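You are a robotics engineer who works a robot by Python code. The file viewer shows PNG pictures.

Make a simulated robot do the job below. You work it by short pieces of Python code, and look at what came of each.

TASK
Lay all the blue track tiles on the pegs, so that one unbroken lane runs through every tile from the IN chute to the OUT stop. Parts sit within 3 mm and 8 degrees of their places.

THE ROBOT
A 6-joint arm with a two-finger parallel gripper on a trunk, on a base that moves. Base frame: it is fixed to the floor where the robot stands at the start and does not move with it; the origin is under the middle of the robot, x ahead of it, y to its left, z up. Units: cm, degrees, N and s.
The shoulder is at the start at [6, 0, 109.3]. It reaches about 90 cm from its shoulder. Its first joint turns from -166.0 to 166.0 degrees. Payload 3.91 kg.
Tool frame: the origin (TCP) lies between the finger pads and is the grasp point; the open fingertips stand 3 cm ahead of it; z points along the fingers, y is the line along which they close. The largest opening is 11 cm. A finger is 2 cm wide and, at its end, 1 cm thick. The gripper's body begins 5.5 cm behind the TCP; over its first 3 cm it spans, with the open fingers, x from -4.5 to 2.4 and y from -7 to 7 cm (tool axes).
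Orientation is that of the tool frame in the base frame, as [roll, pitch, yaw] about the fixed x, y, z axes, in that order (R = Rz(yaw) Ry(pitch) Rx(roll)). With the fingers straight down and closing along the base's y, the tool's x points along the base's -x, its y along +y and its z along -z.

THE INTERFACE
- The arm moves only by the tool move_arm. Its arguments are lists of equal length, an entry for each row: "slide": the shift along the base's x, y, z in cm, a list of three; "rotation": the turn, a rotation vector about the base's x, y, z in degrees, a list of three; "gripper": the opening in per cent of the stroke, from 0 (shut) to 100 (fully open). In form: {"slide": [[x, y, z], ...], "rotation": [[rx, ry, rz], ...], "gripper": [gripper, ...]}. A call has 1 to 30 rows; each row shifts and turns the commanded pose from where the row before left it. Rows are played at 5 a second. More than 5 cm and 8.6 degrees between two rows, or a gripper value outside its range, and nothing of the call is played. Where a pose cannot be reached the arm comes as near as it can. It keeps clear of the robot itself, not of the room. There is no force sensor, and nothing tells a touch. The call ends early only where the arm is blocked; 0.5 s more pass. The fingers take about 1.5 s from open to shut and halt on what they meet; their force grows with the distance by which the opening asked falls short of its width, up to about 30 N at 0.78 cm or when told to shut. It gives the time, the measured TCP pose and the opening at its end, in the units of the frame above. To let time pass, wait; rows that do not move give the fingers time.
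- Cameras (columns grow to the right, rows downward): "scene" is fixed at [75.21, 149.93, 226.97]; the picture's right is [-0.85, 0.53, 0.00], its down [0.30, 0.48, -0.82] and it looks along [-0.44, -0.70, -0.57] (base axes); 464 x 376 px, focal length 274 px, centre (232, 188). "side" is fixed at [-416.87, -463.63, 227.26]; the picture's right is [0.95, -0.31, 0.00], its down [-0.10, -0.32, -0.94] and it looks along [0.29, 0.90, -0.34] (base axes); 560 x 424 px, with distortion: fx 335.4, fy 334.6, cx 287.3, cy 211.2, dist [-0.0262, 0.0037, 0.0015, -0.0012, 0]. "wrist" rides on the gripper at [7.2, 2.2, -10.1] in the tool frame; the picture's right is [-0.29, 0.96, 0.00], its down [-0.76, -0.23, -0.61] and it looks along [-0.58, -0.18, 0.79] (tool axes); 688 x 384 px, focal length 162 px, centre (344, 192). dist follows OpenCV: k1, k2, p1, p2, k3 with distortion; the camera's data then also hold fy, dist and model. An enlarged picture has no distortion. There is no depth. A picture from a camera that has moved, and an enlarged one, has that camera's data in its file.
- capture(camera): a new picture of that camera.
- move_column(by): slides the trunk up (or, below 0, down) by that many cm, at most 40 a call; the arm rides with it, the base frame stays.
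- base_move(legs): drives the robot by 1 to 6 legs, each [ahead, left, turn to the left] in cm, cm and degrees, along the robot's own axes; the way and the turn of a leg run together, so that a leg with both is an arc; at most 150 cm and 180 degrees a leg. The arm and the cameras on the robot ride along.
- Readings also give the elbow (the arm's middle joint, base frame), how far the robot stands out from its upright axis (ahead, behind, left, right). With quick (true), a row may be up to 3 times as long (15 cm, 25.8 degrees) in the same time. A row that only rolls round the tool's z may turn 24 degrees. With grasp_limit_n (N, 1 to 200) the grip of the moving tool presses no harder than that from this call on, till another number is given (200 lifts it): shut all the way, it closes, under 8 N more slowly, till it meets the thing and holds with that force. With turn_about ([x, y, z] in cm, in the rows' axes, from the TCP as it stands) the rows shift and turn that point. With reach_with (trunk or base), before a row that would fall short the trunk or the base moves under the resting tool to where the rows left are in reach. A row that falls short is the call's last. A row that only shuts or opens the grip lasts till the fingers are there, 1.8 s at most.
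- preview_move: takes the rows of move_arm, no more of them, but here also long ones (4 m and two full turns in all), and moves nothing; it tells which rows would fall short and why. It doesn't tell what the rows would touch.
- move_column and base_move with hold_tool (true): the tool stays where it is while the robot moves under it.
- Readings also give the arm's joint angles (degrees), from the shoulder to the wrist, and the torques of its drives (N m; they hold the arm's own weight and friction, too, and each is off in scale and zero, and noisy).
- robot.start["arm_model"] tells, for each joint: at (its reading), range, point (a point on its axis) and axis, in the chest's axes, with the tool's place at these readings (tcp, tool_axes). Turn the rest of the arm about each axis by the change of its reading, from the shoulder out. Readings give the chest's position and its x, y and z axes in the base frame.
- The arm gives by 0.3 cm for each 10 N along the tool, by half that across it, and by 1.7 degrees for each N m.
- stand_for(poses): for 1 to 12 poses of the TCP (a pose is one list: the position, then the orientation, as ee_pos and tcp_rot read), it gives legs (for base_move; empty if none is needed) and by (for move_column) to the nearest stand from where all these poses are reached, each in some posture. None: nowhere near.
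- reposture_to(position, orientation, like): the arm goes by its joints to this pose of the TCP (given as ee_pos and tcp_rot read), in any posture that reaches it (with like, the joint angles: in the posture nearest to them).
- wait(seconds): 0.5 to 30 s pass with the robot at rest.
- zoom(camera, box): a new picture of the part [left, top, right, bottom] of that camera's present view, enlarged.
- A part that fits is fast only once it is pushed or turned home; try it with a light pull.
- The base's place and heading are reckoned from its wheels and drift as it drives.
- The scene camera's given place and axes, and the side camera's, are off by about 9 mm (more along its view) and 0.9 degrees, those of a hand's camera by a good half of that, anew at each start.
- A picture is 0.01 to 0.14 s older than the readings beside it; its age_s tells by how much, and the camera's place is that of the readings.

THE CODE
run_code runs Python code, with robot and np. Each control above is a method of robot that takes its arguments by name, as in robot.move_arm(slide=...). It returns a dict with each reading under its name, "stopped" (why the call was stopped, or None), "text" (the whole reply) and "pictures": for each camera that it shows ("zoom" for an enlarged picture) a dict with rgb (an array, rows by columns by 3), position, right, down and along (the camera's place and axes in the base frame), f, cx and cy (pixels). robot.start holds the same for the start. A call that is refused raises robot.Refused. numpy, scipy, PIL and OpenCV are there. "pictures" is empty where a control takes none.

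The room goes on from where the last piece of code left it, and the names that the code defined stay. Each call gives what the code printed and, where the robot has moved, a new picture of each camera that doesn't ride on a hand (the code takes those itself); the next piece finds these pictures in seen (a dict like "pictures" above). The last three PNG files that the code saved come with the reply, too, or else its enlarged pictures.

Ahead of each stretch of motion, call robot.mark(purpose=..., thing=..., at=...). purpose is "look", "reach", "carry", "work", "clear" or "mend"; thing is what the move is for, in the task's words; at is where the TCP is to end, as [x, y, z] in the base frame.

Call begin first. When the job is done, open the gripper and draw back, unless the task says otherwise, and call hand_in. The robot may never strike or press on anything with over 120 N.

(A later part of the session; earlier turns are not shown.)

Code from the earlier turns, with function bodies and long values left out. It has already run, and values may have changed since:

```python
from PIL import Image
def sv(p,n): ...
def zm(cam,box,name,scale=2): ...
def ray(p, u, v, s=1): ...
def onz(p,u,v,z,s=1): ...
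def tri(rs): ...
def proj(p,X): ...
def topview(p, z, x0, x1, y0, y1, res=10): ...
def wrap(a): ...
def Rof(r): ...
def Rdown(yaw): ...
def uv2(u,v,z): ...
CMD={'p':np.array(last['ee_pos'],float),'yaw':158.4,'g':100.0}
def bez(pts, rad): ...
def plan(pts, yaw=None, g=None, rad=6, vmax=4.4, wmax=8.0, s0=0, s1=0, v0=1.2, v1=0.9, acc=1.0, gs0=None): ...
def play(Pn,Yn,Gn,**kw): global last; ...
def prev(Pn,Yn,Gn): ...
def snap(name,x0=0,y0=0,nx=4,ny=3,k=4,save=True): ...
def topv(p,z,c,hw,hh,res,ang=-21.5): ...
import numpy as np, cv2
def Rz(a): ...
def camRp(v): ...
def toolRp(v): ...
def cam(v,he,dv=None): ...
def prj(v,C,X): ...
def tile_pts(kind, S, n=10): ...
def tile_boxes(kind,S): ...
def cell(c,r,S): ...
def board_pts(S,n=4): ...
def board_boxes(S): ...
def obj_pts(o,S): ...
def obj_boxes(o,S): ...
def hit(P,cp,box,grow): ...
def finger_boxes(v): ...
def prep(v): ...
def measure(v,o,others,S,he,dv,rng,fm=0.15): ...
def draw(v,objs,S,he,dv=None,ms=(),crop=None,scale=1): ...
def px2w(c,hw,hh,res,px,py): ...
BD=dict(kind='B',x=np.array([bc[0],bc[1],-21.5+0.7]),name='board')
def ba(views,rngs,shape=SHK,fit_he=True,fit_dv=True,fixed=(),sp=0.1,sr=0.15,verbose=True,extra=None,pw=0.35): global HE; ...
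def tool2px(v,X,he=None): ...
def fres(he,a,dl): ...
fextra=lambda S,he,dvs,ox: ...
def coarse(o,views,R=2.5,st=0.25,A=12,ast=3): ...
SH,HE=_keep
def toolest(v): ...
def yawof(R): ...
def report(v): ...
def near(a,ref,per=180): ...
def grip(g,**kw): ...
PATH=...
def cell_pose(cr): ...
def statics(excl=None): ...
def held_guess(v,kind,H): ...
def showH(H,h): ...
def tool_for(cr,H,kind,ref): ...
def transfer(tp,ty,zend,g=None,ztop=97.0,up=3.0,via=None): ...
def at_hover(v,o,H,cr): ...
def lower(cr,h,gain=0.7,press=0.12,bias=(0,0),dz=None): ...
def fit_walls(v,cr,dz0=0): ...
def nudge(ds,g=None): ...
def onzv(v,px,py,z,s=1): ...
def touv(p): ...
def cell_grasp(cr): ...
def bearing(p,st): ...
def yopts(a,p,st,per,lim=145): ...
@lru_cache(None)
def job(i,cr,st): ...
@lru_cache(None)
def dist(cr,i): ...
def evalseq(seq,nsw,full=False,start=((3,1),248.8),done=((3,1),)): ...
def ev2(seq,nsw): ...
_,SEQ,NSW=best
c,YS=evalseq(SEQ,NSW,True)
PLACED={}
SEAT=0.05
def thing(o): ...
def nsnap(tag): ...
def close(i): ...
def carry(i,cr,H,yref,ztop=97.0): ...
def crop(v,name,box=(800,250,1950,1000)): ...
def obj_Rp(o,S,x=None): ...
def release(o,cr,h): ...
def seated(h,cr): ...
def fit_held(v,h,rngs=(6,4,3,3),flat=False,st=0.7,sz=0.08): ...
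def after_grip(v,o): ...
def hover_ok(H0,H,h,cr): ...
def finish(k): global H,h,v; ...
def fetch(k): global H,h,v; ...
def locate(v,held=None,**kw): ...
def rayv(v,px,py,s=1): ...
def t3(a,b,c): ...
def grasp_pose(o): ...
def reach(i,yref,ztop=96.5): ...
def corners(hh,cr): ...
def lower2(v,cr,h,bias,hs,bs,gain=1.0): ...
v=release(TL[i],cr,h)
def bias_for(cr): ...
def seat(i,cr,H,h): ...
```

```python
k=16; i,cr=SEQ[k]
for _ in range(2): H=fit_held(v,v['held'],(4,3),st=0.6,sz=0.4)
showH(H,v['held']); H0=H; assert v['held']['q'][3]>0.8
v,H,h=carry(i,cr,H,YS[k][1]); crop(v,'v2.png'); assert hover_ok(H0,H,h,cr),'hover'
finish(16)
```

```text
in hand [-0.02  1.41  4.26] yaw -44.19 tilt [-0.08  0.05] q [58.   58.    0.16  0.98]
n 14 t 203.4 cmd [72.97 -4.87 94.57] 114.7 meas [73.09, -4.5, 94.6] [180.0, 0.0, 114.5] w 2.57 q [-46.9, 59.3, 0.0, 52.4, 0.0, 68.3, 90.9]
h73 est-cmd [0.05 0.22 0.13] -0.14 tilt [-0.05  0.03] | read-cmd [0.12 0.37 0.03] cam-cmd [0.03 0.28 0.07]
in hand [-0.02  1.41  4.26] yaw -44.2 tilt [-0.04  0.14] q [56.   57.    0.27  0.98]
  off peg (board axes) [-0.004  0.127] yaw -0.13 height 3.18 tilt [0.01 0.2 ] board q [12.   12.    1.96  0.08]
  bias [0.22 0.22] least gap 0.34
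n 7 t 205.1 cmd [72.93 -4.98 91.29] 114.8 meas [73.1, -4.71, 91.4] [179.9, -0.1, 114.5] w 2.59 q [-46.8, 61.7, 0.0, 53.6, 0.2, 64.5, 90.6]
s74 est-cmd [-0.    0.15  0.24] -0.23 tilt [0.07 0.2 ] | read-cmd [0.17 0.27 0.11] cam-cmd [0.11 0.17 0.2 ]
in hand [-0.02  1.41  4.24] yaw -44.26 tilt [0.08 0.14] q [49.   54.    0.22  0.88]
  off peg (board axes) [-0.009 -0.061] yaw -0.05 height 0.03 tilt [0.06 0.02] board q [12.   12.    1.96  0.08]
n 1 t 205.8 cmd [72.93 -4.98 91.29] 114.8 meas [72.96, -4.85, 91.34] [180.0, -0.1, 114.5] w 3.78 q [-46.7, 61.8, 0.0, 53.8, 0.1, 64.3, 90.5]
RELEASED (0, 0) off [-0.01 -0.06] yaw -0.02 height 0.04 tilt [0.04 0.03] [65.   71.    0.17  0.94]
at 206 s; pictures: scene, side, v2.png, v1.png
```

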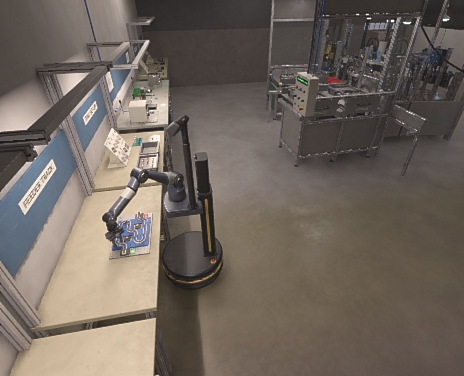

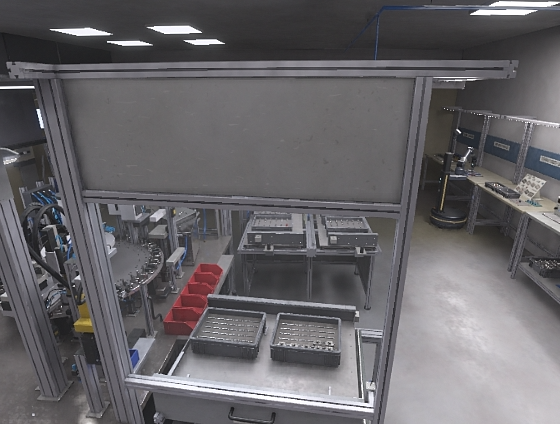

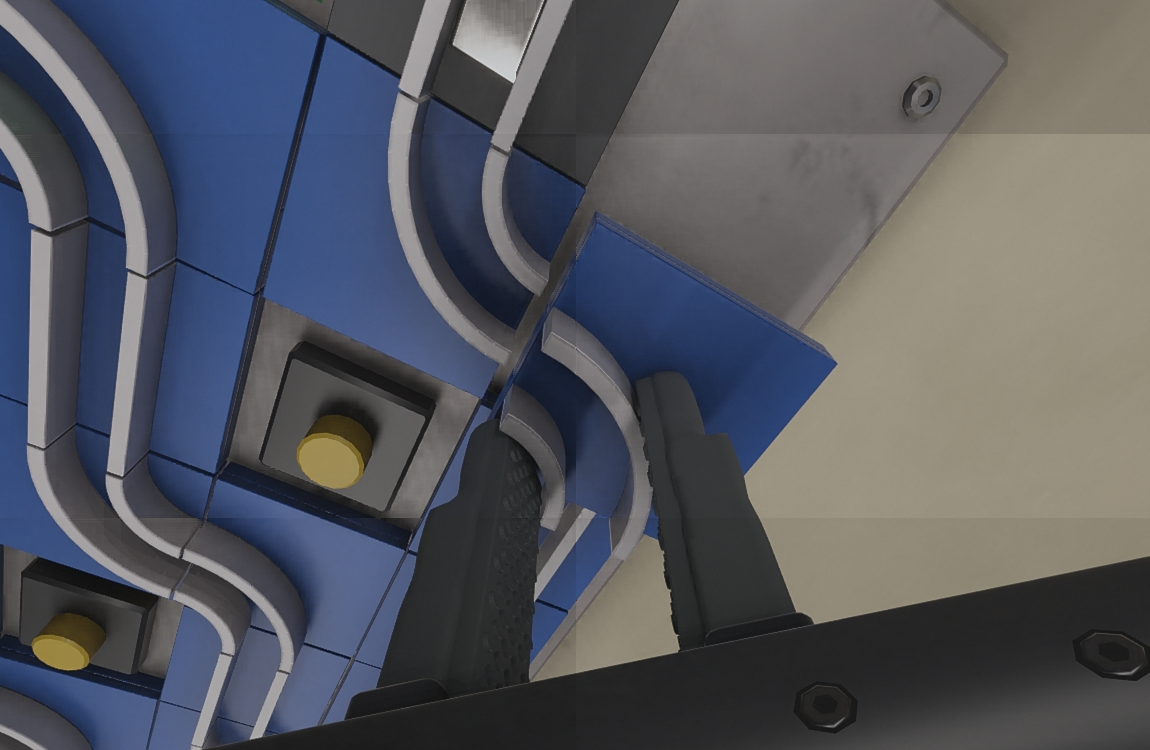

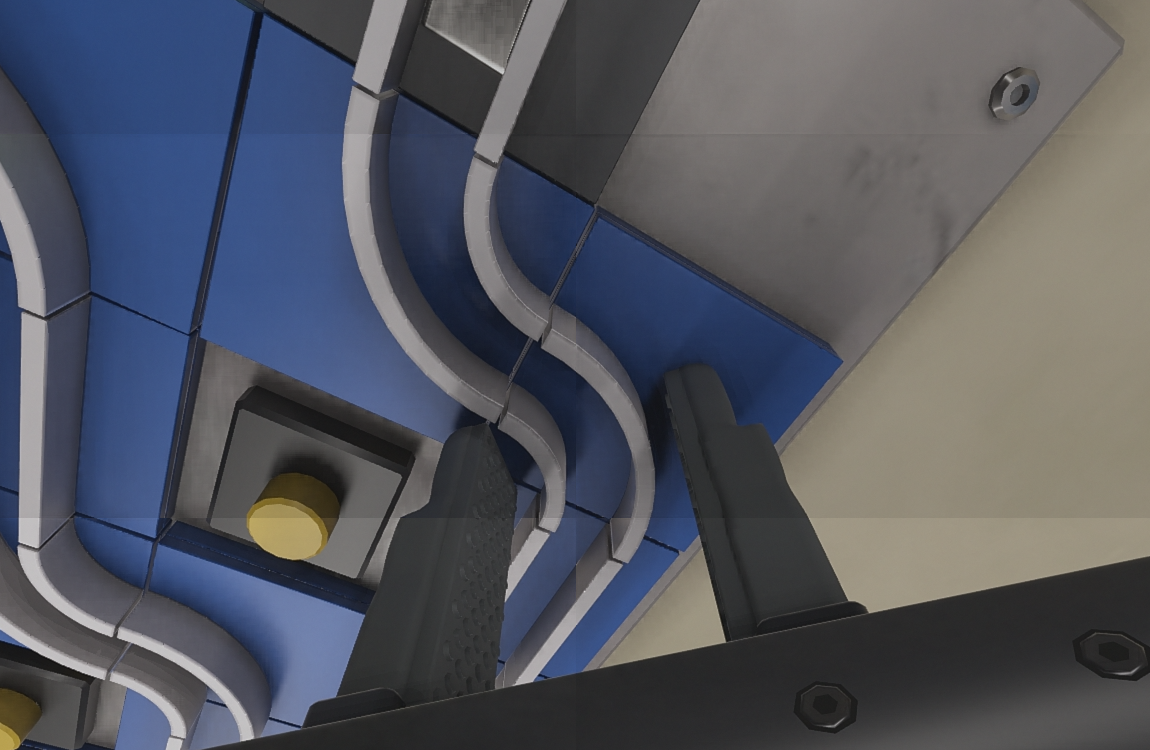

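```python
p0=CMD['p']; tgt=uv2(62.5,10,114)
robot.mark(purpose='clear',thing='blue track tiles',at=tgt.round(1).tolist())
play(*plan([np.r_[p0[:2],101],tgt],yaw=148,g=100,rad=[(6.5,9)],s0=2.5,gs0=4.5))
vf=nsnap('f'); locate(vf); report(vf)
Rb,pb=obj_Rp(BD,SH)
for cr in PATH[1:-1]:
    o=PLACED[cr]; hh=dict(kind=o['kind'],free=True,x=np.r_[o['x'],SH['zb']+SEAT,0,0])
    try: fit_held(vf,hh,(4,3),st=1.5,sz=0.2)
    except Exception as e: print(cr,'hidden'); continue
    p,a=cell_pose(cr); print(cr,o['kind'],'off mm',np.round(10*Rb[:2,:2].T@(hh['x'][:2]-p[:2]),1),'yaw',round(near(hh['x'][2]-a,0,180 if o['kind']=='S' else 360),1),'z mm',round(10*(hh['x'][3]-p[2]-SEAT),1),'tilt',np.round(hh['x'][4:],1),np.round(hh['q'],2))
R,pc=cam(vf,HE,vf['dv']); q=dict(vf,right=R[:,0],down=R[:,1],along=R[:,2],position=pc)
Image.fromarray(topv(q,SH['zb']+SEAT+SH['hw'],BD['x'],24,15,28,ang=BD['x'][2])).save('v1.png')
ZF=zm('scene',[95,202,172,264],'v2.png'); ZG=zm('scene',[20,100,260,340],'v3.png')
```

```text
n 9 t 208.2 cmd [ 61.82 -13.6  114.  ] 148.0 meas [61.87, -13.54, 113.96] [179.7, 0.0, 147.9] w 10.94 q [-42.8, 26.2, 0.0, 73.7, 0.3, 79.9, 53.2]
f76 est-cmd [-0.1   0.12  0.01] -0.06 tilt [0.12 0.19] | read-cmd [ 0.05  0.06 -0.04] cam-cmd [ 0.04  0.15 -0.09]
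(1, 0) C off mm [-0.   0.4] yaw 0.0 z mm -0.2 tilt [ 0.1 -0.1] [74.   92.    0.15  1.  ]
(0, 0) C off mm [-0.  -0.6] yaw -0.1 z mm -0.2 tilt [-0.1  0.1] [ 87.   107.     0.12   0.99]
(0, 1) S off mm [-0.3 -0.3] yaw -0.0 z mm -0.6 tilt [-0.1 -0.3] [101.   106.     0.28   0.99]
(0, 2) S off mm [ 0.1 -0.3] yaw 0.2 z mm -0.5 tilt [-0.  -0.2] [ 91.   102.     0.23   1.  ]
(0, 3) S off mm [0.3 0.3] yaw -0.2 z mm -0.1 tilt [-0.  -0.2] [ 89.   106.     0.19   0.97]
(0, 4) C off mm [-0.1 -0.3] yaw 0.0 z mm -0.1 tilt [-0.1 -0. ] [ 94.   116.     0.14   0.99]
(1, 4) C off mm [-0.1  0.2] yaw -0.1 z mm -0.2 tilt [0.1 0.2] [70.   91.    0.14  0.97]
(1, 3) S off mm [-0.  -1.5] yaw -0.0 z mm -0.4 tilt [-0.1 -0.2] [93.   97.    0.18  0.84]
(1, 2) C off mm [-0.   0.4] yaw 0.3 z mm -0.3 tilt [0.  0.1] [68.   77.    0.14  1.  ]
(2, 2) C off mm [ 0.2 -0.1] yaw -0.3 z mm -0.1 tilt [0.1 0.1] [66.   66.    0.12  1.  ]
(2, 1) S off mm [0.2 0.2] yaw 0.8 z mm -0.3 tilt [-0.1 -0.2] [66.   78.    0.09  0.92]
(2, 0) C off mm [-0.3 -0.2] yaw -0.7 z mm -0.1 tilt [-0.1 -0.1] [7.9e+01 9.4e+01 9.0e-02 9.9e-01]
(3, 0) C off mm [ 0.1 -0.8] yaw 0.0 z mm -0.2 tilt [-0.   0.1] [61.  73.   0.1  1. ]
(3, 1) S off mm [ 0.2 -0. ] yaw 0.2 z mm -0.5 tilt [0.1 0. ] [7.1e+01 7.3e+01 6.0e-02 9.2e-01]
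(3, 2) S off mm [0.1 0. ] yaw 0.3 z mm -0.5 tilt [ 0.1 -0.1] [7.4e+01 7.6e+01 6.0e-02 1.0e+00]
(3, 3) S off mm [0.4 0.3] yaw 0.1 z mm -0.1 tilt [-0.  -0.1] [7.2e+01 7.8e+01 7.0e-02 9.2e-01]
(3, 4) C off mm [-0.2 -0.3] yaw -0.0 z mm 0.0 tilt [-0.1  0.1] [9.30e+01 1.03e+02 7.00e-02 1.00e+00]
(2, 4) C off mm [0.2 0.1] yaw 0.4 z mm -0.1 tilt [-0.3  0.2] [92.  93.   0.1  1. ]
at 208 s; pictures: scene, side, v1.png, v2.png, v3.png
```

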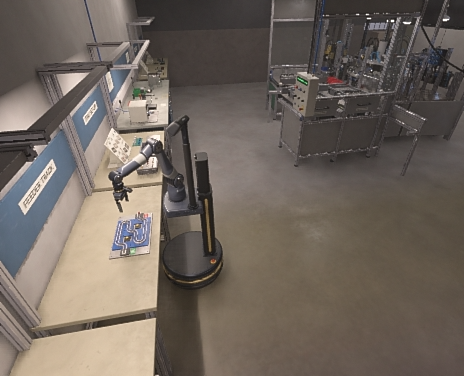

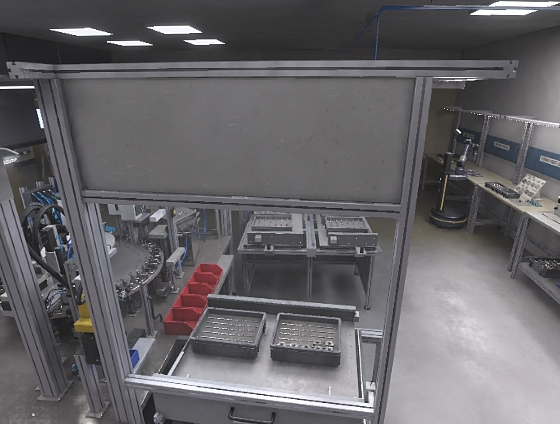

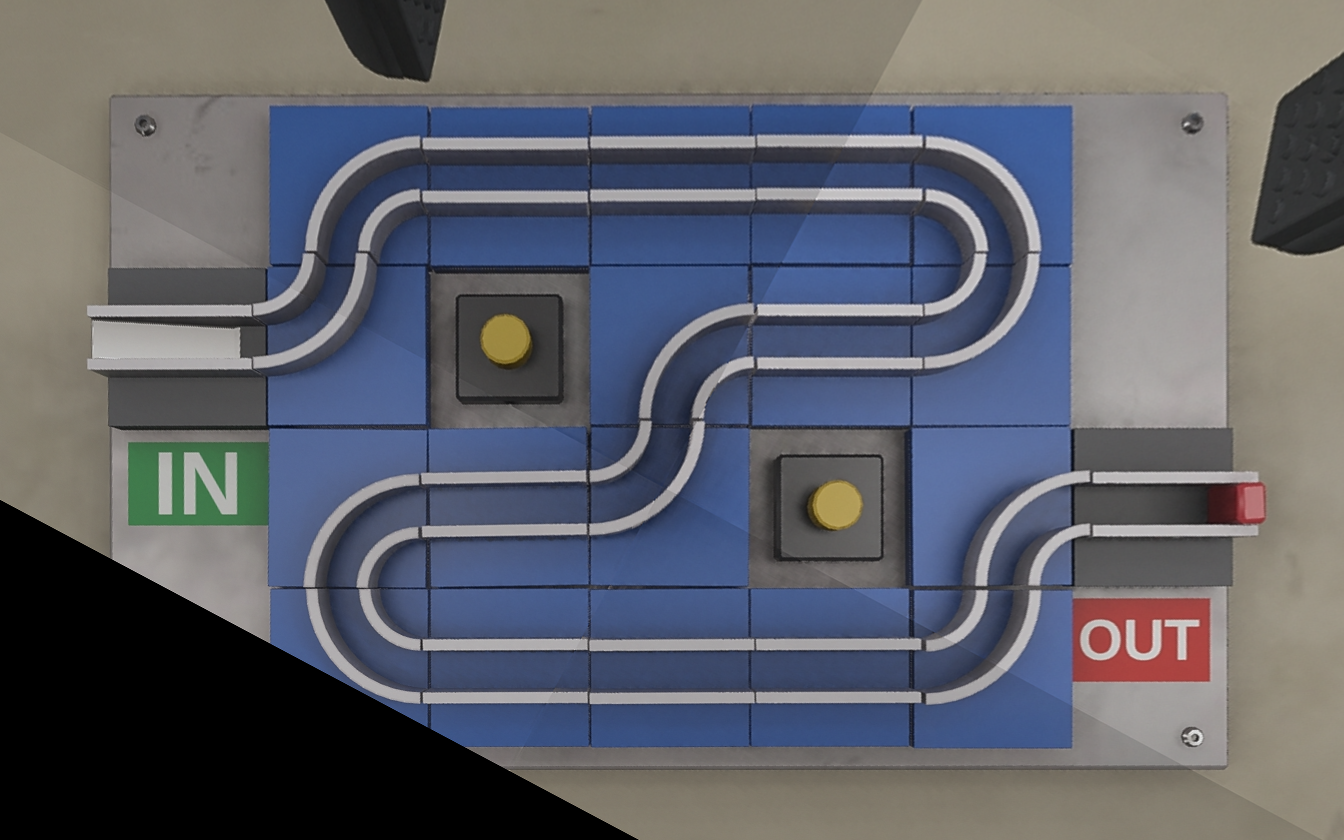

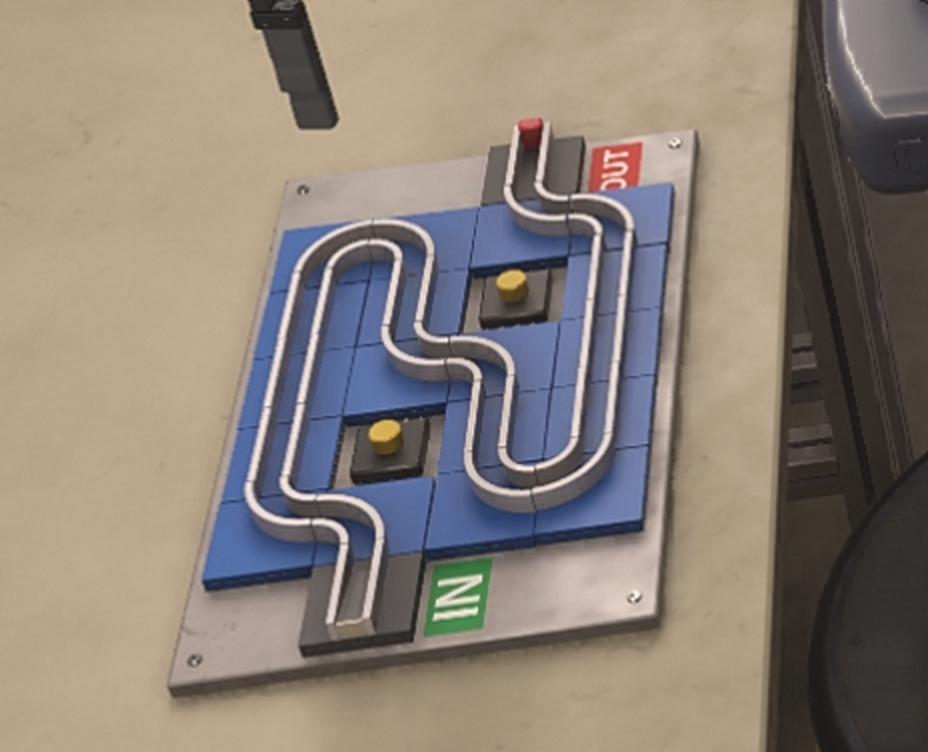

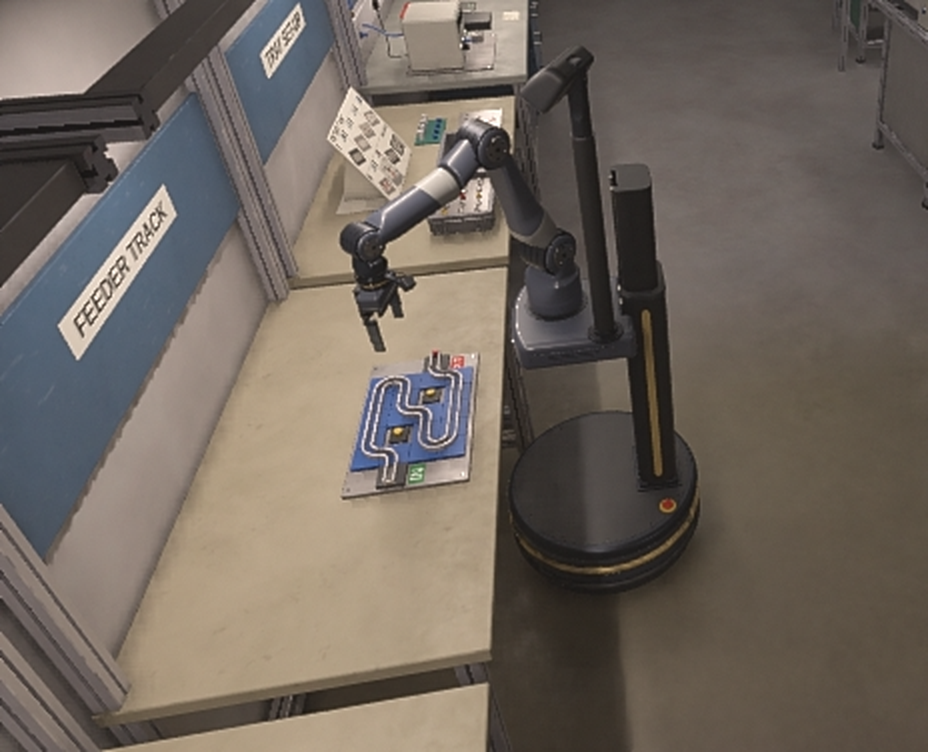

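Request:
hand_in()

```text
Handed in.
```

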